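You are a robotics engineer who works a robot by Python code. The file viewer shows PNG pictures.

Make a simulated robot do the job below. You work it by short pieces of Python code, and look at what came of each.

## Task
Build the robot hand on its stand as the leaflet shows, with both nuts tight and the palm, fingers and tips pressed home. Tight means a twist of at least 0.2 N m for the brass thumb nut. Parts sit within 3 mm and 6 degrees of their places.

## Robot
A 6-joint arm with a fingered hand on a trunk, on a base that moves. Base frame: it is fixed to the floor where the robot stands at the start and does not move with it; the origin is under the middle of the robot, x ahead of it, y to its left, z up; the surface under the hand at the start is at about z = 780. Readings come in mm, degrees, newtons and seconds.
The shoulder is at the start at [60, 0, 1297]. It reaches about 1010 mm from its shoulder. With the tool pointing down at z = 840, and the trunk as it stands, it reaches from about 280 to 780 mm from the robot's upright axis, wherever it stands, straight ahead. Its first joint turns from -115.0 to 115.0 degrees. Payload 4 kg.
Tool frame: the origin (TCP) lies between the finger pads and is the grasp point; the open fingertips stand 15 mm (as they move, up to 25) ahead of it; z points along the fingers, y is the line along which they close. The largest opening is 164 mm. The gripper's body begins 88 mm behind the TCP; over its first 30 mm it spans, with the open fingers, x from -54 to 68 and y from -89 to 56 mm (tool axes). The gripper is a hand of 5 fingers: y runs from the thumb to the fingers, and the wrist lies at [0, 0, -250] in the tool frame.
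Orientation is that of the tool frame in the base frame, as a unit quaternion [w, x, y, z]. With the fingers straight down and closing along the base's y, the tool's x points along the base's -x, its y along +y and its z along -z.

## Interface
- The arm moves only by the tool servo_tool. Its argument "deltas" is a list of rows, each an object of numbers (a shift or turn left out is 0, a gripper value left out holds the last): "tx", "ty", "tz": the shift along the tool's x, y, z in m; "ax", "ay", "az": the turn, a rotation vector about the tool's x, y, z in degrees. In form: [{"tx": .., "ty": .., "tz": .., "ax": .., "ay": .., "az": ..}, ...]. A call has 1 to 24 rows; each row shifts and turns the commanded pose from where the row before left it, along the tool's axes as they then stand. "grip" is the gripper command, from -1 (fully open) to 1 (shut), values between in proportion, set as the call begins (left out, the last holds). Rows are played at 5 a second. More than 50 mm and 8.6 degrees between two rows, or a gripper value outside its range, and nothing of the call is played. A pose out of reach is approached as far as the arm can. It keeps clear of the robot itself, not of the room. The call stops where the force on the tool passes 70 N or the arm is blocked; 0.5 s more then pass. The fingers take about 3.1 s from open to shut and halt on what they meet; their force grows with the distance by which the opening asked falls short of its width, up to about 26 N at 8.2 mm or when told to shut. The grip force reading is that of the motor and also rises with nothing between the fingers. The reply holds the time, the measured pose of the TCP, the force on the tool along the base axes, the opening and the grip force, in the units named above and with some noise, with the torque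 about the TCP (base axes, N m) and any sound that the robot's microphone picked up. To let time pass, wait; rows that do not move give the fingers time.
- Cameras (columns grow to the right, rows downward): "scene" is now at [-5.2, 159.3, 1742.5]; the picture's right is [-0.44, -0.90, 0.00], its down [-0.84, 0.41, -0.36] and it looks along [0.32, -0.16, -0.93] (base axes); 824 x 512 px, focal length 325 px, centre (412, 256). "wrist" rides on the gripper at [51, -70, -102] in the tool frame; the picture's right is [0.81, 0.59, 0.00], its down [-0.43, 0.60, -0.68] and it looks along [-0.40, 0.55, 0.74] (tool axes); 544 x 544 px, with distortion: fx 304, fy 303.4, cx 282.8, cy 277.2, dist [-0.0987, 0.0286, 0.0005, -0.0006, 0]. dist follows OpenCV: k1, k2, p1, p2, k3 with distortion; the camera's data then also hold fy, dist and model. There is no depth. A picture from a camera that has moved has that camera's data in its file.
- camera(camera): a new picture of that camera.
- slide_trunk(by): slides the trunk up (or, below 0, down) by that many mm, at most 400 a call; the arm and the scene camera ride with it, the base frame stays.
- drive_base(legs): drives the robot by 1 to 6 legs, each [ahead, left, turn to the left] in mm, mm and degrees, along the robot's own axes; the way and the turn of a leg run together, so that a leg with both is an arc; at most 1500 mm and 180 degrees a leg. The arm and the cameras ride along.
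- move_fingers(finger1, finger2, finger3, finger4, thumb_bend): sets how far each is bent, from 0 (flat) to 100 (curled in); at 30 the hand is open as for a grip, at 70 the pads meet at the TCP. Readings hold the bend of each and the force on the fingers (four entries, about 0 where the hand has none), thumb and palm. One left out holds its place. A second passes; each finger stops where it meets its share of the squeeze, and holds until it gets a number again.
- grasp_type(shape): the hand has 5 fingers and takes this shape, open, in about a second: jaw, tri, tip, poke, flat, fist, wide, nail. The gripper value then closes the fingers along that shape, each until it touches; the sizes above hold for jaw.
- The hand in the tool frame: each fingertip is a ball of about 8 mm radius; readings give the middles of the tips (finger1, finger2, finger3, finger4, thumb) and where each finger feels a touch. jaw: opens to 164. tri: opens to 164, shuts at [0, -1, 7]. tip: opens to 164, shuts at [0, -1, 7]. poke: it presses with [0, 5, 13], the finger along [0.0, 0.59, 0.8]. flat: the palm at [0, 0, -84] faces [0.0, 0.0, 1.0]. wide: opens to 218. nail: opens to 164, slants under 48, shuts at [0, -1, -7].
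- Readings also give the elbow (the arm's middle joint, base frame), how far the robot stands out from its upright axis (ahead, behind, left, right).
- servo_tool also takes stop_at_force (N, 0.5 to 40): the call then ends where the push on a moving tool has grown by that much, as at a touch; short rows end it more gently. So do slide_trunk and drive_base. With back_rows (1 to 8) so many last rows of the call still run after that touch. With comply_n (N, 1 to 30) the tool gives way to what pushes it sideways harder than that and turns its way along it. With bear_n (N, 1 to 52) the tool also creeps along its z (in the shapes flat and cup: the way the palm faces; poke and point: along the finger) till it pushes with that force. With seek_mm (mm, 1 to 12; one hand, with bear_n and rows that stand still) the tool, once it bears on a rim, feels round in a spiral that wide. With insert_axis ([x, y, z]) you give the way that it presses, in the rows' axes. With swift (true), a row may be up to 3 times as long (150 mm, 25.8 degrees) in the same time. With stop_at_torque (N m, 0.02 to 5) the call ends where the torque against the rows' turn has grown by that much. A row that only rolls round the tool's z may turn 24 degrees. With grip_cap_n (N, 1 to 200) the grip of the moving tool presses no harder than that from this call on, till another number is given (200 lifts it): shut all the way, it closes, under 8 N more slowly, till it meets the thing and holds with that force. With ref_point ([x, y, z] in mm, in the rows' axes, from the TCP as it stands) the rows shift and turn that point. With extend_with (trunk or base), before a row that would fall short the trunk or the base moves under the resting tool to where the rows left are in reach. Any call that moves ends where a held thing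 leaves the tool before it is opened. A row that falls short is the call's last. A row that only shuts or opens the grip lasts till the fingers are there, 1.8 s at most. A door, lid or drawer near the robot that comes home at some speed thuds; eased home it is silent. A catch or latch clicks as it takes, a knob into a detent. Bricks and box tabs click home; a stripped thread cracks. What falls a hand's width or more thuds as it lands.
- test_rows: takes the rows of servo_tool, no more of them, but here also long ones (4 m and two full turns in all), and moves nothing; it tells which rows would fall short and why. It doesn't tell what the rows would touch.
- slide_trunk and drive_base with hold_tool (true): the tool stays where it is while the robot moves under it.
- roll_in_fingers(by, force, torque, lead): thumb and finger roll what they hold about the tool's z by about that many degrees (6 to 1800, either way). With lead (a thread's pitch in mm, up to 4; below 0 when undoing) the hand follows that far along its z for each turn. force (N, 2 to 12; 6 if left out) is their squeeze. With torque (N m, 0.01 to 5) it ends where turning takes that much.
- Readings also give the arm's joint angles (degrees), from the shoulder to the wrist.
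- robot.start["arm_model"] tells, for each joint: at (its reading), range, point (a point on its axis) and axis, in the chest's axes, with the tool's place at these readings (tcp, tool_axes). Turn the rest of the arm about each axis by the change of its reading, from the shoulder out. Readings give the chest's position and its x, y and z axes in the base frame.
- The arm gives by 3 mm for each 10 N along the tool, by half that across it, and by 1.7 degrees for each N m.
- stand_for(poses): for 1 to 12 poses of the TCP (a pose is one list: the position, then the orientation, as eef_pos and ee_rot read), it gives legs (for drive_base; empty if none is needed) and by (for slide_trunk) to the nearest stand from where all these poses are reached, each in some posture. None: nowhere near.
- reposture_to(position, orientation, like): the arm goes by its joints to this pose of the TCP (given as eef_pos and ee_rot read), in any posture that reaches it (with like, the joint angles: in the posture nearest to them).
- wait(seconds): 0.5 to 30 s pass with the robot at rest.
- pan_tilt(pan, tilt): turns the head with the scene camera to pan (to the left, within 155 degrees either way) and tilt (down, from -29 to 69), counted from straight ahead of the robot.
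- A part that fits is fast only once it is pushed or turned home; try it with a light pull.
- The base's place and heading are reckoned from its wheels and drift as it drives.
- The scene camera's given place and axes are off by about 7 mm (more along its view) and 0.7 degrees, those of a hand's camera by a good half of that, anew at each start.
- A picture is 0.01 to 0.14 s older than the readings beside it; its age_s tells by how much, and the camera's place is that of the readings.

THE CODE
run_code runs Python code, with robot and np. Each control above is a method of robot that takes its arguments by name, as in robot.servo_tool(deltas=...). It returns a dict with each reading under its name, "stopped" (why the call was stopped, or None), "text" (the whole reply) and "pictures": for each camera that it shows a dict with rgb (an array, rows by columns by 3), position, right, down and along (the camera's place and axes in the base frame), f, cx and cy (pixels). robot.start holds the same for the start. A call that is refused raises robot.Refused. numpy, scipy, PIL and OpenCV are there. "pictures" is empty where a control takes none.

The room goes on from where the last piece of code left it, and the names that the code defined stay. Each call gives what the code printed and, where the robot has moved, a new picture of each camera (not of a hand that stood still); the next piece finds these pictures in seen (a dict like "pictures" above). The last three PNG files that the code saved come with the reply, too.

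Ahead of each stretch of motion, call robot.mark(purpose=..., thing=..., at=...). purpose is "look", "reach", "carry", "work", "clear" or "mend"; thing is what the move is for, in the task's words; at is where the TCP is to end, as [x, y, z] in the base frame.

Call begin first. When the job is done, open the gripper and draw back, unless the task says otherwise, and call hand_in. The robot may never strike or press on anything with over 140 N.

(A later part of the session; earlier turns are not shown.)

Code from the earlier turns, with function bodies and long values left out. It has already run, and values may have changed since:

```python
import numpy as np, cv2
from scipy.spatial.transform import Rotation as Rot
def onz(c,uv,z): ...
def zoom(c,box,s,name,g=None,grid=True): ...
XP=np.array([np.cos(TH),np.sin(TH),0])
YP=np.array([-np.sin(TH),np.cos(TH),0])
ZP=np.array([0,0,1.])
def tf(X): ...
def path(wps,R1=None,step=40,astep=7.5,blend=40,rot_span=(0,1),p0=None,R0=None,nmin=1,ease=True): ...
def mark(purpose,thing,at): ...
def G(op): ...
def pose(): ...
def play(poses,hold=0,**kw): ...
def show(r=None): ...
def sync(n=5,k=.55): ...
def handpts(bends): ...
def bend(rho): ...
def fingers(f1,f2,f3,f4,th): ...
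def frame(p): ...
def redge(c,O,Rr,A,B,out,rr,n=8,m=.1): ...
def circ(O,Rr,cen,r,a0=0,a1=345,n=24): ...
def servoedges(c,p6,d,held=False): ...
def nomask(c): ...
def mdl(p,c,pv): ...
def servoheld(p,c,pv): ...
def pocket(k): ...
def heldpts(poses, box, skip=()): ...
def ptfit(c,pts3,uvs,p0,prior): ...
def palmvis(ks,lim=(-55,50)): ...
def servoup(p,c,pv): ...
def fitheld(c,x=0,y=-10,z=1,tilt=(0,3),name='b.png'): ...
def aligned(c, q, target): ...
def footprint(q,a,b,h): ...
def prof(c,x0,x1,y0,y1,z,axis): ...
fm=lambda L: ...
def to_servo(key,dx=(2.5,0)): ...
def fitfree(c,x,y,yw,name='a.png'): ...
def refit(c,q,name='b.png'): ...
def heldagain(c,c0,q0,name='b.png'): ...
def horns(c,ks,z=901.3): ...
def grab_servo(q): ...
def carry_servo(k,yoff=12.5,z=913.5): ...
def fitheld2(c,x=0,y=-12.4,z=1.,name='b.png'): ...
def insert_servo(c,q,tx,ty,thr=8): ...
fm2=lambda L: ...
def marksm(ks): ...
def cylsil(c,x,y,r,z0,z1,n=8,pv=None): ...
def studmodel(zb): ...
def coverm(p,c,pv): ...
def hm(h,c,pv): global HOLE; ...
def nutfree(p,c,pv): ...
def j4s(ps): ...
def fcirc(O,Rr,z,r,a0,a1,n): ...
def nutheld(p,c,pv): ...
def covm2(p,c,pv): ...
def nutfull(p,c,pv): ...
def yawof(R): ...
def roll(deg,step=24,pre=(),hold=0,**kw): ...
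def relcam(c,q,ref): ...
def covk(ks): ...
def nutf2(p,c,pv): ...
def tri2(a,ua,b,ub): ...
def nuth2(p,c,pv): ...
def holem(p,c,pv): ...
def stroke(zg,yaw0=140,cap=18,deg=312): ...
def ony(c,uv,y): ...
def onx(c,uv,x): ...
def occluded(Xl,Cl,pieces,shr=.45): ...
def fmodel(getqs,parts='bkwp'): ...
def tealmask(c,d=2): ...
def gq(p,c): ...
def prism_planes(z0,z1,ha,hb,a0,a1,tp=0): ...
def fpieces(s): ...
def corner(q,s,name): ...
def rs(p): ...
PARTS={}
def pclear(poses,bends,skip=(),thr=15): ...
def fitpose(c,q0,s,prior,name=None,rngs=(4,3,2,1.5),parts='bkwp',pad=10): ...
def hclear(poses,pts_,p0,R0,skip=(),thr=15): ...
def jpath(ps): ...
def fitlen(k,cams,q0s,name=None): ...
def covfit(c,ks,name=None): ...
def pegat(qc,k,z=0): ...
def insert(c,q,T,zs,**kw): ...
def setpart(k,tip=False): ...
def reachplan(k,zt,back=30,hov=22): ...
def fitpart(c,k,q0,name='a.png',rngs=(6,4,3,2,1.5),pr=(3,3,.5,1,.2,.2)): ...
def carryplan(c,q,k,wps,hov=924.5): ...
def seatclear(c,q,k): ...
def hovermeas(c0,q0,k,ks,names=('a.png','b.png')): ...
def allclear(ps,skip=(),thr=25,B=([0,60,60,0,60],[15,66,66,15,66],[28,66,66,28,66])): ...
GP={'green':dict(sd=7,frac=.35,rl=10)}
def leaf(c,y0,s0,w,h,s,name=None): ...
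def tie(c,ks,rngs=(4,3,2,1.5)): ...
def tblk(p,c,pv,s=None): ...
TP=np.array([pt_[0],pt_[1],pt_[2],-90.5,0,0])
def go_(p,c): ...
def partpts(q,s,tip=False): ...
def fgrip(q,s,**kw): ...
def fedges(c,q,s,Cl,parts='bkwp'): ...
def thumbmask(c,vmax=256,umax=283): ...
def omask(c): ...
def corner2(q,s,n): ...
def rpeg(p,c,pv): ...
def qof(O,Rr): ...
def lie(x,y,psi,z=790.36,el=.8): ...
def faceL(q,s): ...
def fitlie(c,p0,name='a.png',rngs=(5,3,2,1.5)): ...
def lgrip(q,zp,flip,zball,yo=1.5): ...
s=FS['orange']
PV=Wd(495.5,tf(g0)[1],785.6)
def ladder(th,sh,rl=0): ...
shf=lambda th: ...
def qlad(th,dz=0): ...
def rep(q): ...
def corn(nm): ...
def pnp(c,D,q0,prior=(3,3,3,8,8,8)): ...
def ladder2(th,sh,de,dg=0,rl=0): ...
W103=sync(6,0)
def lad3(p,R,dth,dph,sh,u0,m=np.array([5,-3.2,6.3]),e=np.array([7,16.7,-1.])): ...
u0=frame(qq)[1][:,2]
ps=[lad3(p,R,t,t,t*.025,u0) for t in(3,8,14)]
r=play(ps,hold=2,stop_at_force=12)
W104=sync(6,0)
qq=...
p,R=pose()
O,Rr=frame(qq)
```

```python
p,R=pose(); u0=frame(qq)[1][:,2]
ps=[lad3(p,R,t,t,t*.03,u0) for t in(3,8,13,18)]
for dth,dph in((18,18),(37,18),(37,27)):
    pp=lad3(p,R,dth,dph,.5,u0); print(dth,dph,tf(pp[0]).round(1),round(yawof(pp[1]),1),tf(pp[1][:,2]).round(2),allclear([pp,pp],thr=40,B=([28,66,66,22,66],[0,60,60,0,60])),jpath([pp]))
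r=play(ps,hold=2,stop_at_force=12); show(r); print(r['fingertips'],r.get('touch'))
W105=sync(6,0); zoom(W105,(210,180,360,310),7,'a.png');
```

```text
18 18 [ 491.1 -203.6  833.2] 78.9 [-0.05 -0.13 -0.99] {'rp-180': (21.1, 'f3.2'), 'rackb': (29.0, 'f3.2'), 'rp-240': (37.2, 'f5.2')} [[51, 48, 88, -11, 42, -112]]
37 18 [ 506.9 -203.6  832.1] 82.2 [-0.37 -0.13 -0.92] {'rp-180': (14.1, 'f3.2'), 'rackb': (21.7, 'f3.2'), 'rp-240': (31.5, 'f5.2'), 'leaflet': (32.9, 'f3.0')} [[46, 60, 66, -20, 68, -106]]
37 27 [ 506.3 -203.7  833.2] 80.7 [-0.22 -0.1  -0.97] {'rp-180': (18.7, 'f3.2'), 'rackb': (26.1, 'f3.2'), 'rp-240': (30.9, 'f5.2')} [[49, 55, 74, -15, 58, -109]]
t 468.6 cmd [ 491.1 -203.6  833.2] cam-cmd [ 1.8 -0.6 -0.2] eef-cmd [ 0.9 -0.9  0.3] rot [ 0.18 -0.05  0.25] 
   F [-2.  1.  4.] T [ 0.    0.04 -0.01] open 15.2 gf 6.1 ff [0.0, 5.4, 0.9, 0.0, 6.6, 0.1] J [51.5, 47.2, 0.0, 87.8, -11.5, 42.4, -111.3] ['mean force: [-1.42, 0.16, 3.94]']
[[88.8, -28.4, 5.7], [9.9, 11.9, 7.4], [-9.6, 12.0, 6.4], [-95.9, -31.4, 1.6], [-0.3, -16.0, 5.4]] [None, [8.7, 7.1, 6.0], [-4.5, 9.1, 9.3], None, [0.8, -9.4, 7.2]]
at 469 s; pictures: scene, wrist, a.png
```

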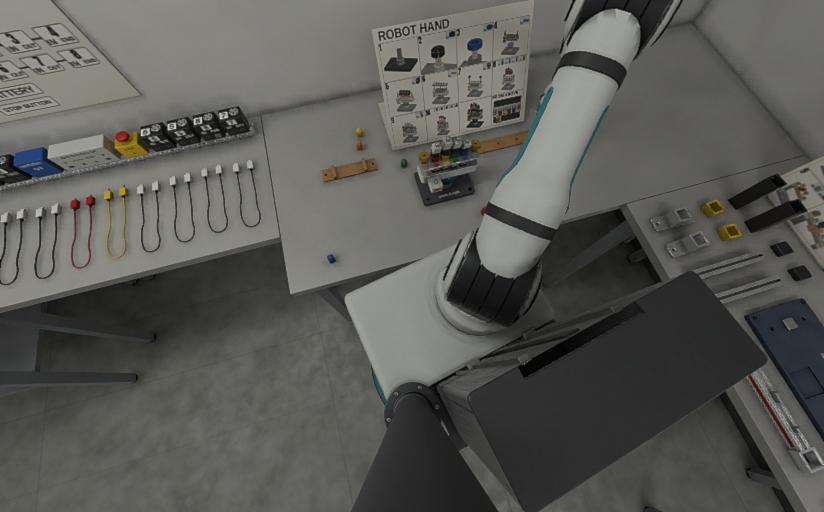

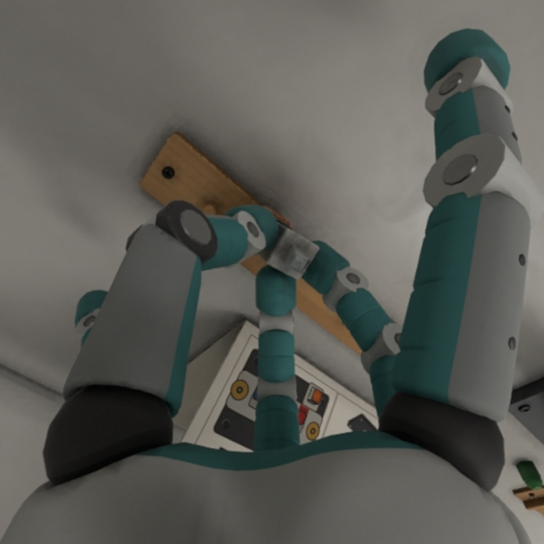

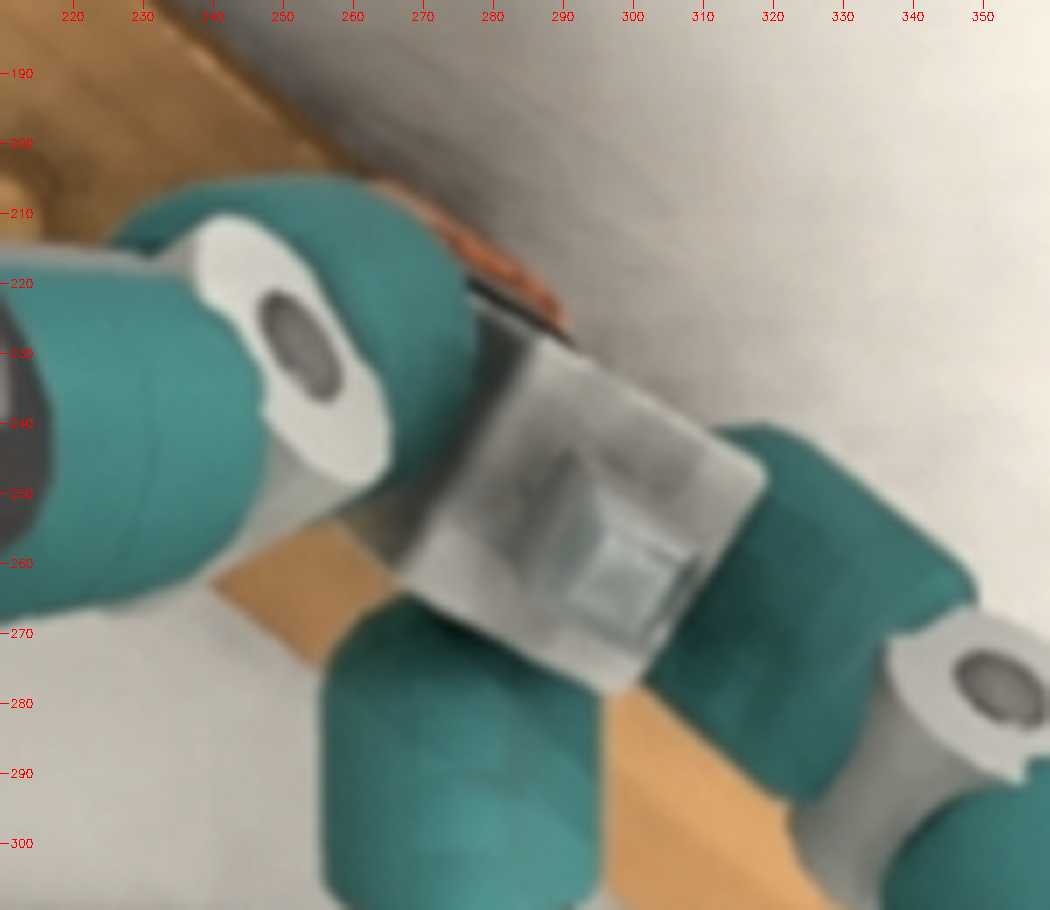

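```python
qq=pnp(W105,{'T++':(266,262),'T-+':(298,280),'T+-':(287,227.5),'T--':(320,247.5),'F+-':(264,205),'F--':(289.5,222),'P--':(310,259),'P-+':(301,272.5)},qlad(71),prior=(1.,1.,1.,8,8,8)); rep(qq)
p,R=pose(); O,Rr=frame(qq); print('part axes in tool',(R.T@Rr).round(2))
q2=fitpose(W105,qq,s,[2,2,2,4,4,4],name='a.png',rngs=(3,2,1.5),pad=20); rep(q2)
for uv in[(258,202),(246,192),(234,182),(240,263),(255,274),(301,277),(322,295)]: print(uv,tf(onz(W105,uv,785.6)).round(1))
```

```text
res [-0.1 -0.4  0.4  0.1  0.9 -0.2  0.4  0.   0.7  0.8 -1.6 -1.7 -0.2 -0.3
 -1.1  0.8]
origin [ 500.7 -208.6  788.8] elev 71.2 up [-0.322 -0.041  0.946] a [ 0.174 -0.985  0.016]
  pivot in part [-0.2 -6.1 -1.4]
   f2 [-19.6  -1.7  38.5]
   f3 [-12.8  15.7  33. ]
   th [ 9.7 -0.3 43.6]
part axes in tool [[-0.36 -0.87  0.33]
 [-0.93  0.3  -0.23]
 [ 0.11 -0.39 -0.92]]
fit [ 501.21 -209.04  789.01  -80.68    1.95  -19.59] rms 0.45 med 0.23 n 40
origin [ 501.2 -209.   789. ] elev 70.4 up [-0.335 -0.033  0.942] a [ 0.158 -0.987  0.021]
  pivot in part [-0.7 -6.5 -1.3]
   f2 [-19.8  -1.9  38.7]
   f3 [-13.2  15.6  32.9]
   th [ 9.5 -0.  43.4]
(258, 202) [ 494.  -222.1  785.6]
(246, 192) [ 494.2 -230.6  785.6]
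(234, 182) [ 494.5 -239.   785.6]
(240, 263) [ 533.2 -203.4  785.6]
(255, 274) [ 532.8 -191.1  785.6]
(301, 277) [ 512.9 -168.7  785.6]
(322, 295) [ 513.2 -148.3  785.6]
at 469 s; pictures: a.png
```

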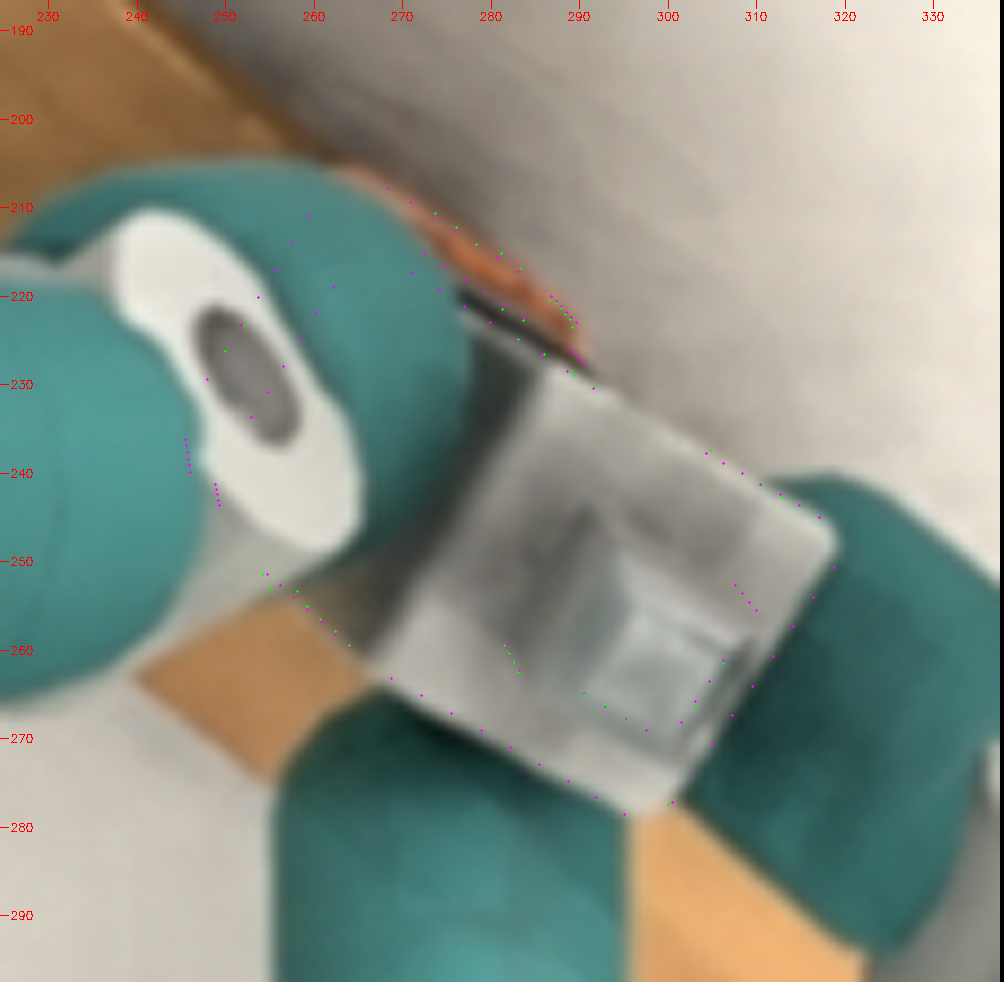

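```python
zoom(W105,(150,150,260,240),8,'b.png')
q=(qq+q2)/2; print(q.round(1))
pk=tf(onz(W105,(208.5,209),793.6)); print('peg',pk.round(1))
TR=np.array([513.4,-240.3,785.6,-83,0,0])
ph,Rh=aligned(None,q,TR+[0,0,12.5,0,0,0]); p,R=pose()
ps=path([p+ZP*9+XP*2,ph*.7+p*.3+ZP*6,ph],Rh,step=12,astep=5,blend=10,rot_span=(.1,.9))
print(len(ps),tf(ph).round(1),yawof(Rh),tf(Rh[:,2]).round(2))
pe,Re=aligned(None,q,TR)
print(allclear(ps+[(pe,Re)],thr=30,B=([28,66,66,22,66],[0,60,60,0,60])))
for b in([28,66,66,22,66],[0,60,60,0,60]):
    H,rad,nm=handpts(b); z=(pe+H@Re.T)[:,2]-rad; print(nm[z.argmin()],z.min().round(1))
print('held',hclear(ps,partpts(q,s),p,R,thr=10))
```

```text
[ 501.  -208.8  788.9  -80.2    2.2  -19.2]
peg [ 513.  -240.2  793.6]
6 [ 519.  -233.6  842.9] 79.75285597871763 [-0.38 -0.15 -0.91]
{'rackb': (19.4, 'f3.2'), 'rp-240': (19.5, 'f3.2'), 'leaflet': (22.2, 'f3.0'), 'rp-180': (25.3, 'f3.2')}
f4.2 795.2
f4.2 801.8
held {'rackb': (5.3, [492.0, -204.0, 837.0]), 'rp-240': (5.7, [517.0, -231.0, 844.0])}
at 469 s; pictures: b.png
```

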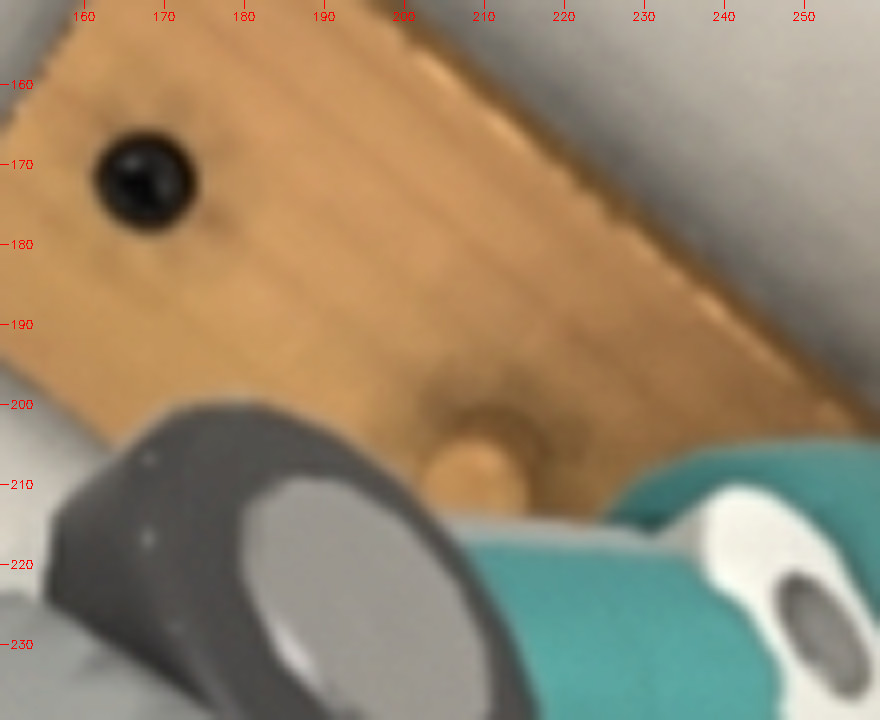

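```python
pk=tf(onz(W105,(209,210.3),793.6)); sc0=tf(onz(W105,(167.7,172.3),786.2)); print(pk.round(1),sc0.round(1))
TR[:2]=pk[:2]
ph,Rh=aligned(None,q,TR+[0,0,12.5,0,0,0]); p,R=pose()
ps=path([p+ZP*10+XP*1,ph*.7+p*.3+ZP*6,ph],Rh,step=11,astep=4.5,blend=10,rot_span=(.1,.9))
mark('mend','orange thumb',aligned(None,q,TR)[0])
c0=W105; q0=q
r=play(ps); show(r); print(r['fingertips'],r.get('touch'))
W106=sync(6,.6); q=heldagain(W106,c0,q0); print(q.round(1))
q=fitpose(W106,q,s,[2,2,2,4,4,4],name='a.png',rngs=(5,3,2,1.5),pad=25); rep(q)
```

```text
[ 513.4 -239.6  793.6] [ 515.4 -268.9  786.2]
t 470.4 cmd [ 519.  -232.9  842.9] cam-cmd [-0.5  0.  -0.9] eef-cmd [0.4 0.6 0.3] rot [0.12 0.07 0.1 ] 
   F [-0.6  1.1 -0.9] T [0.01 0.   0.  ] open 14.9 gf 6.1 ff [0.0, 5.9, 1.4, 0.1, 5.0, 0.0] J [47.2, 63.8, 0.0, 57.6, -21.4, 72.7, -104.9] []
[[88.8, -28.4, 5.7], [9.9, 11.9, 7.4], [-8.7, 11.8, 6.0], [-95.9, -31.4, 1.6], [-0.5, -15.2, 5.5]] [None, [7.9, 7.4, 6.4], [-3.1, 9.8, 8.6], None, [1.9, -9.6, 7.1]]
[ 5.134e+02 -2.394e+02  7.979e+02 -8.300e+01 -1.000e-01  0.000e+00]
fit [ 5.1399e+02 -2.4151e+02  7.9865e+02 -8.0510e+01 -1.3100e+00 -7.5000e-01] rms 0.5 med 0.31 n 45
origin [ 514.  -241.5  798.6] elev 89.3 up [-0.013  0.023  1.   ] a [ 0.165 -0.986  0.025]
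  pivot in part [-35.1 -13.  -12.1]
   f2 [-21.   -0.8  38.4]
   f3 [-13.9  15.6  33.1]
   th [ 7.8 -0.  42.3]
at 470 s; pictures: scene, wrist, a.png
```

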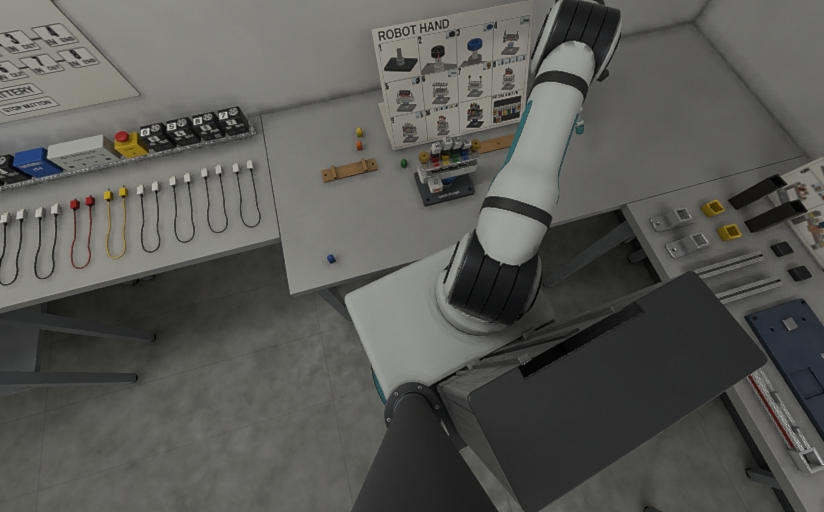

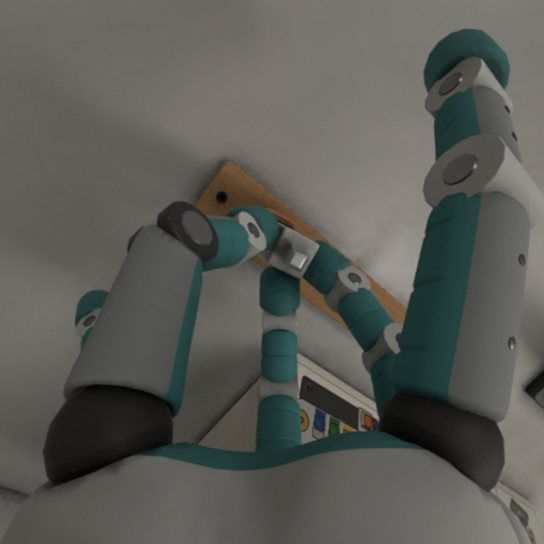

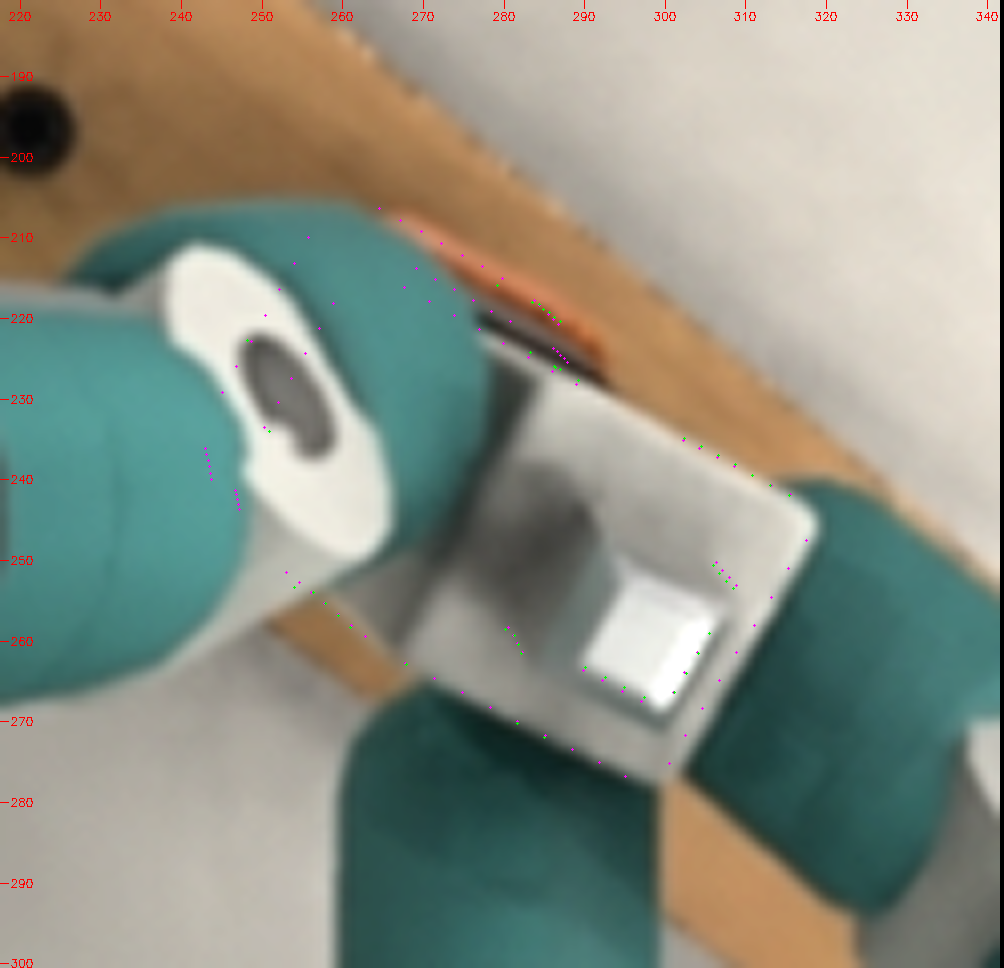

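```python
zoom(W106,(200,180,330,290),8,'b.png')
qa=pnp(W106,{'T++':(266.5,262),'T-+':(300,278.5),'T+-':(286,227),'T--':(319.5,244.5),'F+-':(267.5,206),'F--':(292,222)},heldagain(W106,c0,q0),prior=(1.,1.,1.,5,5,5)); rep(qa)
qb=fitpose(W106,qa,s,[1,1,1,3,3,3],name='a.png',rngs=(2,1.5,1.2),pad=25); rep(qb)
sc1=tf(onz(W106,(221,196.8),786.2)); print(sc1.round(1),(sc1-sc0).round(1))
for uv in[(256,181),(275,196),(300,216),(325,236)]: print(uv,tf(onz(W106,uv,785.6)).round(1))
```

```text
res [-0.4 -0.3 -0.2  0.4  0.  -0.7  0.7  0.7 -0.2  1.2 -0.7 -1.5]
origin [ 512.3 -237.   797.7] elev 91.4 up [ 0.024 -0.05   0.998] a [ 0.183 -0.982 -0.053]
  pivot in part [-29.5 -11.3 -13.9]
   f2 [-19.3  -0.5  37.8]
   f3 [-11.4  15.9  33.5]
   th [ 9.2 -0.3 43.9]
fit [ 5.1342e+02 -2.3770e+02  7.9790e+02 -7.9170e+01  2.1200e+00  4.0000e-02] rms 0.48 med 0.33 n 43
origin [ 513.4 -237.7  797.9] elev 90.0 up [ 0.001 -0.037  0.999] a [ 0.188 -0.982 -0.037]
  pivot in part [-30.7 -12.4 -13.4]
   f2 [-19.5  -0.6  37.9]
   f3 [-11.7  15.7  33.2]
   th [ 9.  -0.4 43.5]
[ 516.8 -269.8  786.2] [ 1.5 -1.   0. ]
(256, 181) [ 496.9 -259.6  785.6]
(275, 196) [ 496.5 -245.4  785.6]
(300, 216) [ 495.9 -225.7  785.6]
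(325, 236) [ 495.3 -204.6  785.6]
at 470 s; pictures: b.png, a.png
```

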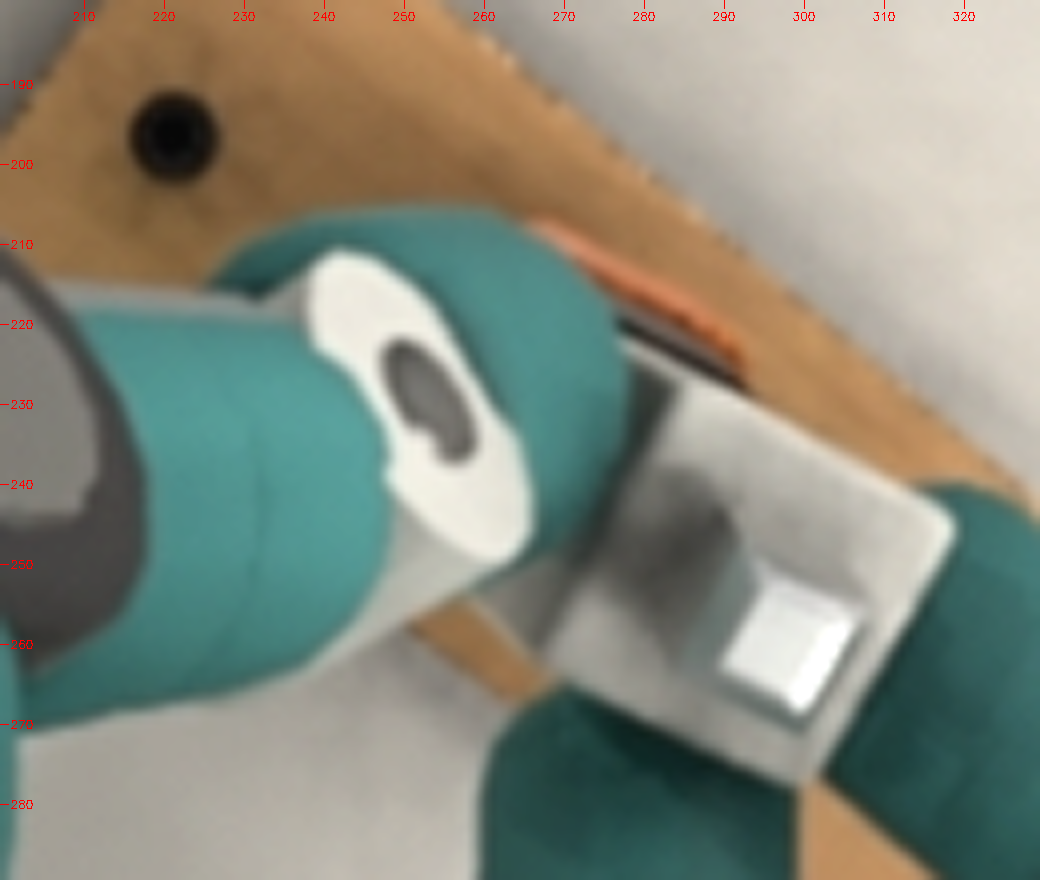

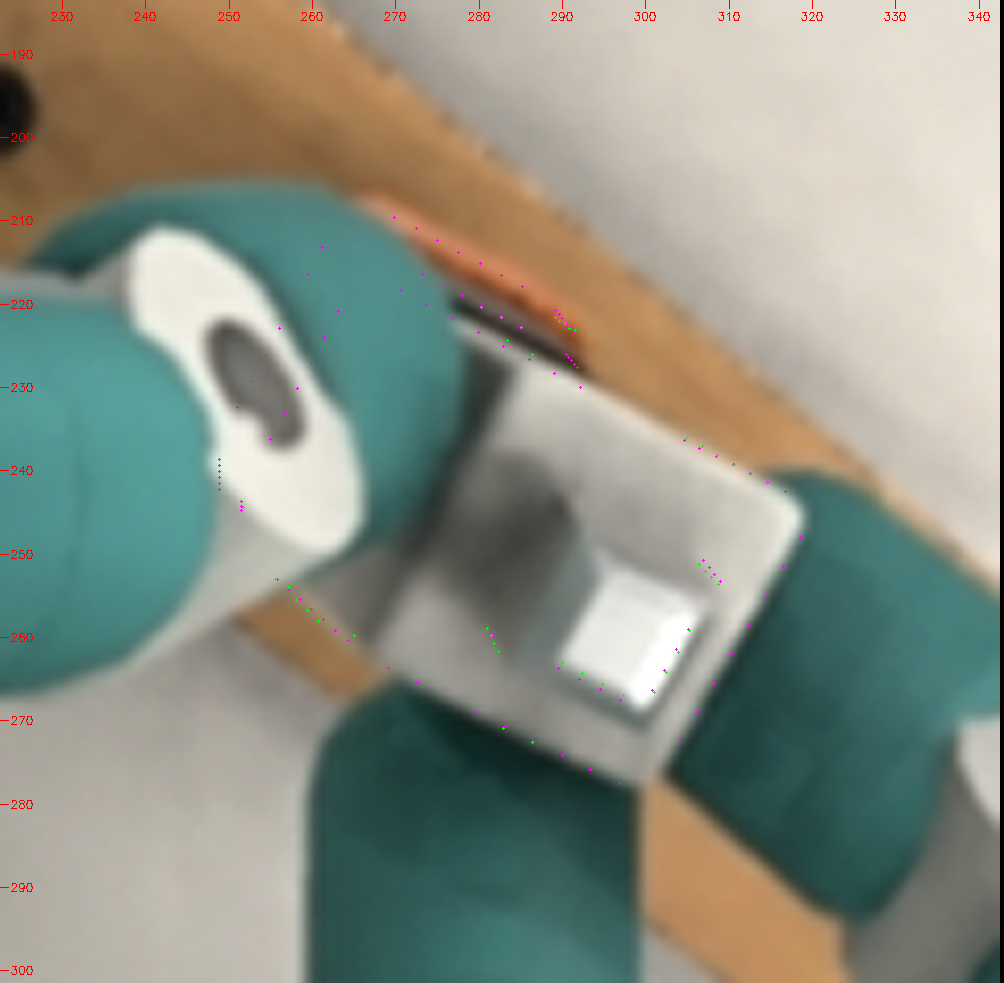

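```python
q=(qa*.6+qb*.4); TR=np.array([515.0,-240.4,785.6,q[3],0,0])
r=insert(W106,q,TR,[11,9,7,5,3,1,-1],stop_at_force=2); print(r.get('touch'))
W107=sync(6,0); zoom(W107,(200,180,330,290),8,'a.png');
```

```text
t 472.4 cmd [ 520.6 -233.8  833.3] cam-cmd [ 2.1 -1.2  0.3] eef-cmd [ 1.4 -1.5 -0.3] rot [-0.17  0.01 -0.03] 
   F [-0.8  0.4  1.5] T [-0.02  0.01 -0.02] open 16.1 gf 5.8 ff [0.0, 6.6, 1.4, 0.1, 5.9, 0.1] J [46.8, 63.8, 0.0, 59.2, -23.2, 69.8, -102.4] ["stopped in row 7: the force on the tool changed by as much as was asked; the commanded pose now lies on the row's line, as far along as the tool got"]
  height over seat 2.9 meas 2.9 [[9.9, 11.9, 7.4], [-7.5, 12.6, 5.3]] [-0.5, -15.2, 5.5]
[None, [9.0, 7.3, 5.7], [-2.9, 10.0, 8.5], None, [2.2, -10.2, 6.1]]
at 472 s; pictures: scene, wrist, a.png
```

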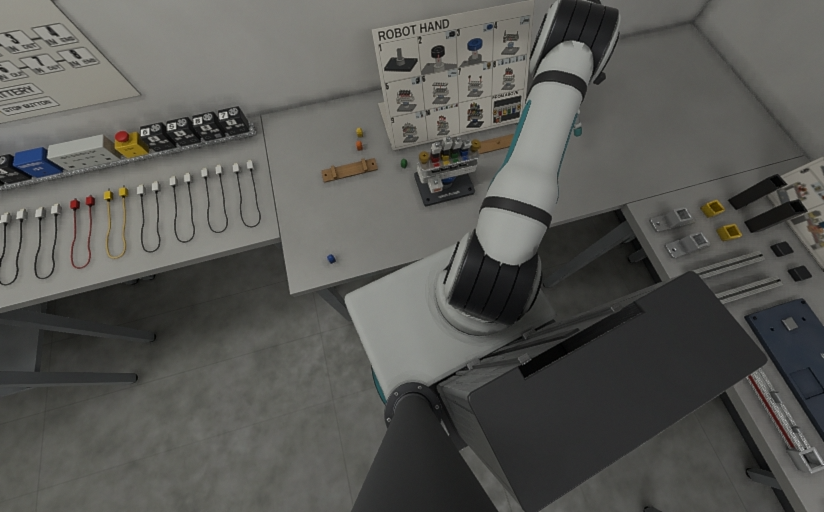

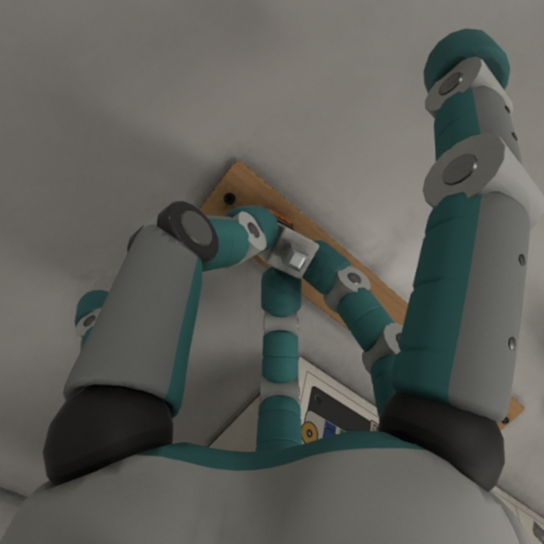

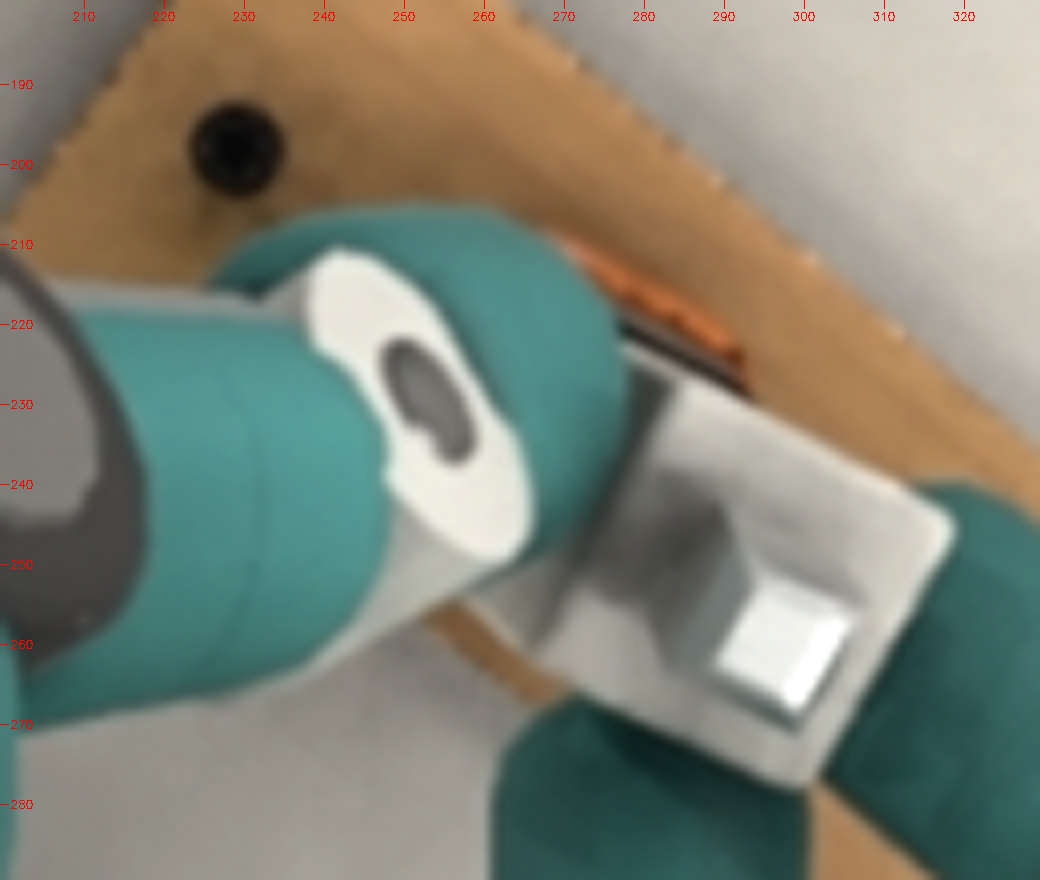

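```python
qs=np.array([515.0,-240.4,785.6,q[3],0,0]); PARTS['orange']=partpts(qs,s)
pg,Rg=fgrip(qs,s,**GP['orange']); p,R=pose(); print(tf(pg).round(1),yawof(Rg),tf(Rg[:,2]).round(2))
ph=pg-Rg[:,2]*10
ps=path([ph],Rg,step=10,astep=6)
print(len(ps),allclear([(p,R)]+ps,thr=20,B=([0,59,59,0,59],)),jpath(ps)[-1])
mark('mend','orange thumb',pg)
r=play([(p,R)],grip=G(40)); print(r['opening'],r['bend'],r['finger forces'])
r=play(ps); show(r)
W108=sync(6,.6)
qs=fitpose(W108,qs,s,[3,3,.7,10,.5,.5],name='a.png',rngs=(6,4,3,2,1.5),pad=25)
```

```text
[ 511.2 -232.9  837.4] 100.67518302728524 [ 0.12 -0.19 -0.97]
8 {'orange': (10.7, 'f5.2')} [54, 46, 90, -5, 32, -140]
39.8 [0.0, 60.0, 60.0, 0.0, 60.0] [0.0, 0.0, 0.0, 0.0, 0.1, 0.0]
t 476.8 cmd [ 510.  -231.   847.1] cam-cmd [ 1.8  1.6 -0.5] eef-cmd [ 0.7  0.7 -1.4] rot [ 0.21 -0.1   0.05] 
   F [-0.5  0.3  0.7] T [ 0.02 -0.04  0.02] open 40.0 gf 0.0 ff [0.0, 0.1, 0.0, 0.0, 0.1, 0.0] J [54.0, 45.0, 0.0, 90.3, -5.5, 31.9, -140.3] []
fit [ 5.1536e+02 -2.3872e+02  7.8554e+02 -7.7600e+01  2.2700e+00  4.4000e-01] rms 0.53 med 0.27 n 73
at 477 s; pictures: scene, wrist, a.png
```

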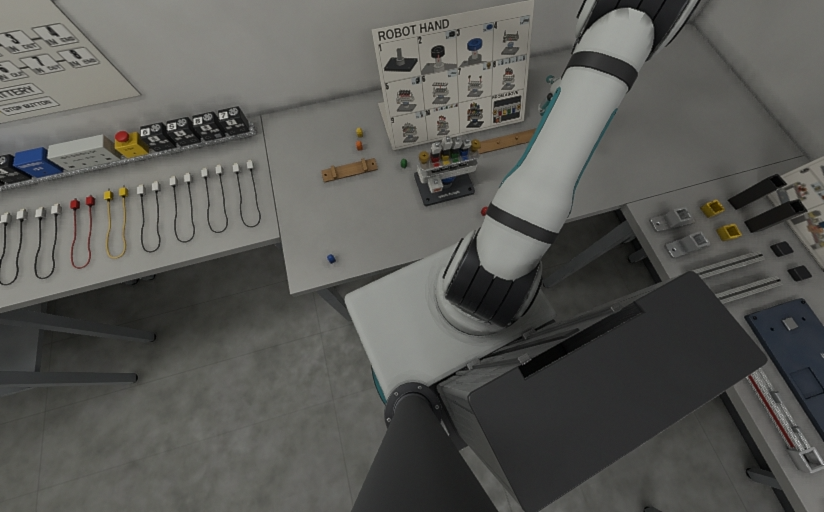

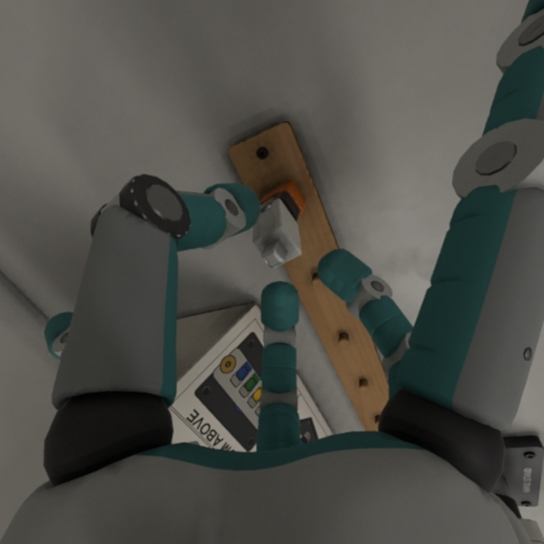

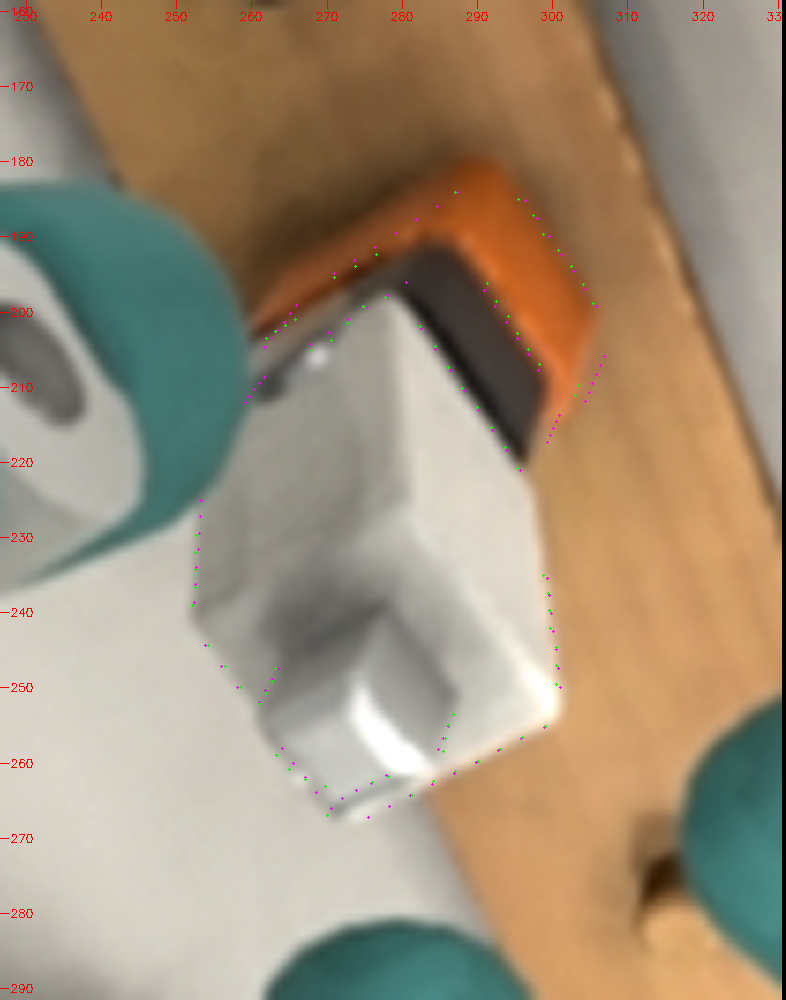

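```python
qa=pnp(W108,{'F+-':(290,180),'F--':(306,200.5),'K+-':(279,197),'K--':(296,220),'T+-':(281,227),'T--':(301.5,254),'T++':(252,240),'T-+':(271,268)},np.r_[515.3,-240,785.6,-78,0,0],prior=(3,3,1.,10,1.5,1.5)); print(qa.round(1))
qb=fitpose(W108,qa,s,[2,2,.7,5,1,1],name='a.png',rngs=(2,1.5,1.2),pad=25)
print(tf(onz(W108,(262,153),786.2)).round(1))
```

```text
res [ 0.9 -1.8 -0.9  0.1 -0.3  0.2  0.4  3.4  0.1 -1.7 -0.7 -0.5 -0.2  1.2
  0.7 -0.7]
[ 5.161e+02 -2.413e+02  7.853e+02 -7.970e+01 -5.000e-01 -3.000e-01]
fit [ 5.1588e+02 -2.4085e+02  7.8535e+02 -7.9740e+01  2.0000e-02 -2.2000e-01] rms 0.46 med 0.31 n 79
[ 517.3 -269.9  786.2]
at 477 s; pictures: a.png
```

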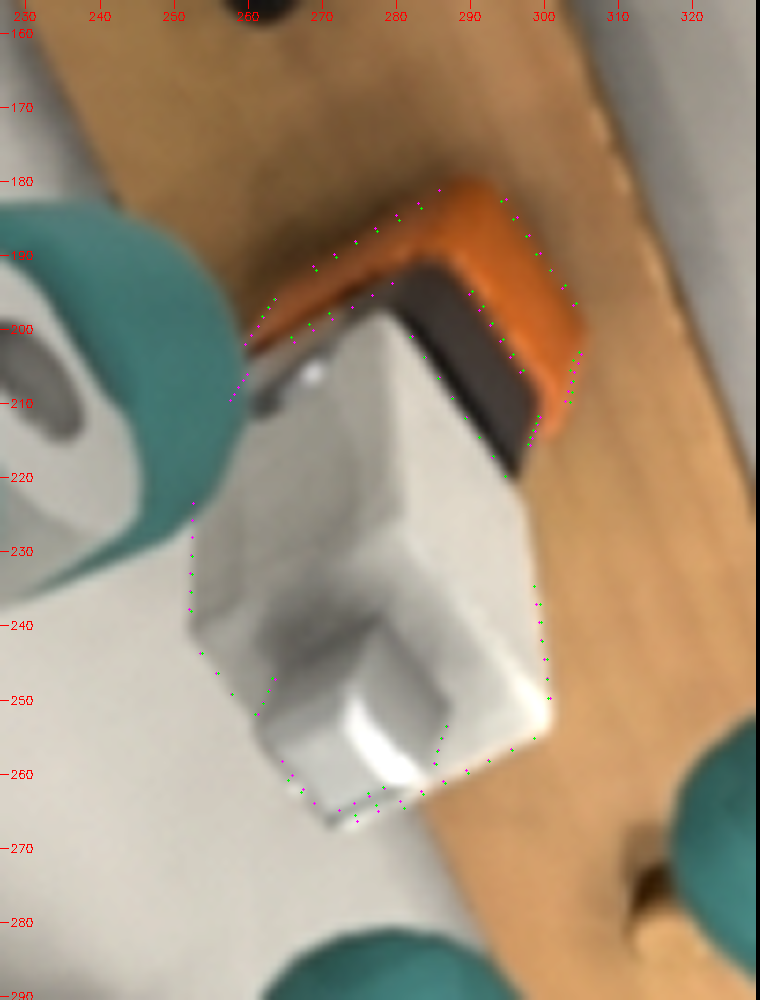

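```python
qs=qb.copy(); PARTS.pop('orange',None)
for gp in (GP['orange'],dict(sd=6,frac=.75,rl=-8,flip=True),dict(sd=7,frac=1,rl=-5,flip=True)):
    pe,Re=fgrip(TP,s,**gp); print(gp,tf(pe).round(1),jpath([(pe+ZP*100,Re),(pe+ZP*18,Re),(pe,Re)]))
    ps=[(pe+ZP*z,Re) for z in(100,60,30,10,0,-2)]
    for b in([0,66,66,0,66],[15,66,66,15,66],[21,66,66,21,66],[28,66,66,28,66],[0,62,62,0,62]):
        print('  ',b,allclear(ps,thr=14,B=(b,)))
```

```text
{'sd': 6, 'frac': 0.75, 'rl': -5, 'flip': True} [380.2 192.6 920.5] [[7, -11, 140, -16, 49, -76], [7, 0, 144, -22, 34, -68], [7, 3, 144, -24, 31, -66]]
   [0, 66, 66, 0, 66] {'cover': (2.0, 'f3.2'), 'nut1': (4.1, 'f3.1')}
   [15, 66, 66, 15, 66] {'cover': (2.0, 'f3.2'), 'nut1': (4.1, 'f3.1'), 'm_red': (11.9, 'f4.0')}
   [21, 66, 66, 21, 66] {'cover': (2.0, 'f3.2'), 'nut1': (4.1, 'f3.1'), 'm_red': (10.3, 'f4.0')}
   [28, 66, 66, 28, 66] {'cover': (2.0, 'f3.2'), 'nut1': (4.1, 'f3.1'), 'm_red': (8.5, 'f4.0')}
   [0, 62, 62, 0, 62] {'cover': (-2.6, 'f3.2'), 'nut1': (3.6, 'f3.1')}
{'sd': 6, 'frac': 0.75, 'rl': -8, 'flip': True} [379.8 192.6 920.5] [[6, -14, 142, -17, 46, -75], [6, -2, 146, -25, 31, -66], [6, 1, 146, -27, 28, -63]]
   [0, 66, 66, 0, 66] {'cover': (2.3, 'f3.2'), 'nut1': (5.4, 'f3.1')}
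   [15, 66, 66, 15, 66] {'cover': (2.3, 'f3.2'), 'nut1': (5.4, 'f3.1'), 'm_red': (10.6, 'f4.0')}
   [21, 66, 66, 21, 66] {'cover': (2.3, 'f3.2'), 'nut1': (5.4, 'f3.1'), 'm_red': (9.0, 'f4.0')}
   [28, 66, 66, 28, 66] {'cover': (2.3, 'f3.2'), 'nut1': (5.4, 'f3.1'), 'm_red': (7.2, 'f4.0'), 'm_yellow': (12.9, 'f4.0')}
   [0, 62, 62, 0, 62] {'cover': (-2.2, 'f3.2'), 'nut1': (4.7, 'f3.2')}
{'sd': 7, 'frac': 1, 'rl': -5, 'flip': True} [380.3 192.7 919.3] [[3, -10, 140, -22, 50, -69], [3, 1, 144, -29, 36, -60], [3, 4, 144, -31, 33, -57]]
   [0, 66, 66, 0, 66] {'cover': (0.9, 'f3.2'), 'nut1': (4.4, 'f3.1')}
   [15, 66, 66, 15, 66] {'cover': (0.9, 'f3.2'), 'nut1': (4.4, 'f3.1'), 'm_red': (12.6, 'f4.0')}
   [21, 66, 66, 21, 66] {'cover': (0.9, 'f3.2'), 'nut1': (4.4, 'f3.1'), 'm_red': (11.0, 'f4.0')}
   [28, 66, 66, 28, 66] {'cover': (0.9, 'f3.2'), 'nut1': (4.4, 'f3.1'), 'm_red': (8.8, 'f4.0')}
   [0, 62, 62, 0, 62] {'cover': (-3.7, 'f3.2'), 'nut1': (3.8, 'f3.2')}
at 477 s; pictures: none, as the robot has not moved
```

```python
pg,Rg=fgrip(qs,s,**GP['orange']); print(tf(pg).round(1))
mark('reach','orange thumb',pg)
r=play(path([pg],Rg,step=6,nmin=2))
r=play([],5,grip=1,grip_cap_n=16); show(r); print(r['fingertips'],r.get('touch'),r['bend'])
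W109=sync(6,.4)
qh=fitpose(W109,qs,s,[2,2,.7,5,2,2],name='a.png',rngs=(4,3,2,1.5,1.2),pad=25); rep(qh)
```

```text
[ 512.  -233.3  837.1]
t 480.3 cmd [ 512.  -233.3  837.1] cam-cmd [ 0.9 -0.1 -0.6] eef-cmd [-0.8 -1.9 -0.5] rot [-0.31  0.    0.06] 
   F [-0.4 -0.1 -0.7] T [-0.01  0.03  0.  ] open 15.8 gf 15.9 ff [0.0, 9.7, 6.9, 0.0, 16.2, 0.1] J [54.4, 46.6, 0.0, 88.9, -4.9, 32.0, -140.6] ['mean force: [-0.01, -0.2, -0.09]']
[[101.2, -32.2, -0.8], [7.1, 12.1, 5.6], [-7.6, 11.3, 6.5], [-100.8, -32.8, -0.4], [0.8, -15.2, 6.3]] [None, [6.5, 7.6, 6.0], [-7.7, 6.8, 5.6], None, [-0.3, -10.8, 6.4]] [16.0, 67.0, 67.0, 16.0, 66.0]
fit [ 5.1799e+02 -2.3934e+02  7.8543e+02 -8.1000e+01  1.9500e+00 -6.5000e-01] rms 0.41 med 0.2 n 48
origin [ 518.  -239.3  785.4] elev 89.4 up [-0.011 -0.034  0.999] a [ 0.157 -0.987 -0.032]
  pivot in part [-33.1 -17.5  -0.6]
   f2 [-18.3 -11.1  42.5]
   f3 [-17.9   3.6  42.9]
   th [ 8.1 -4.1 48.7]
at 480 s; pictures: scene, wrist, a.png
```

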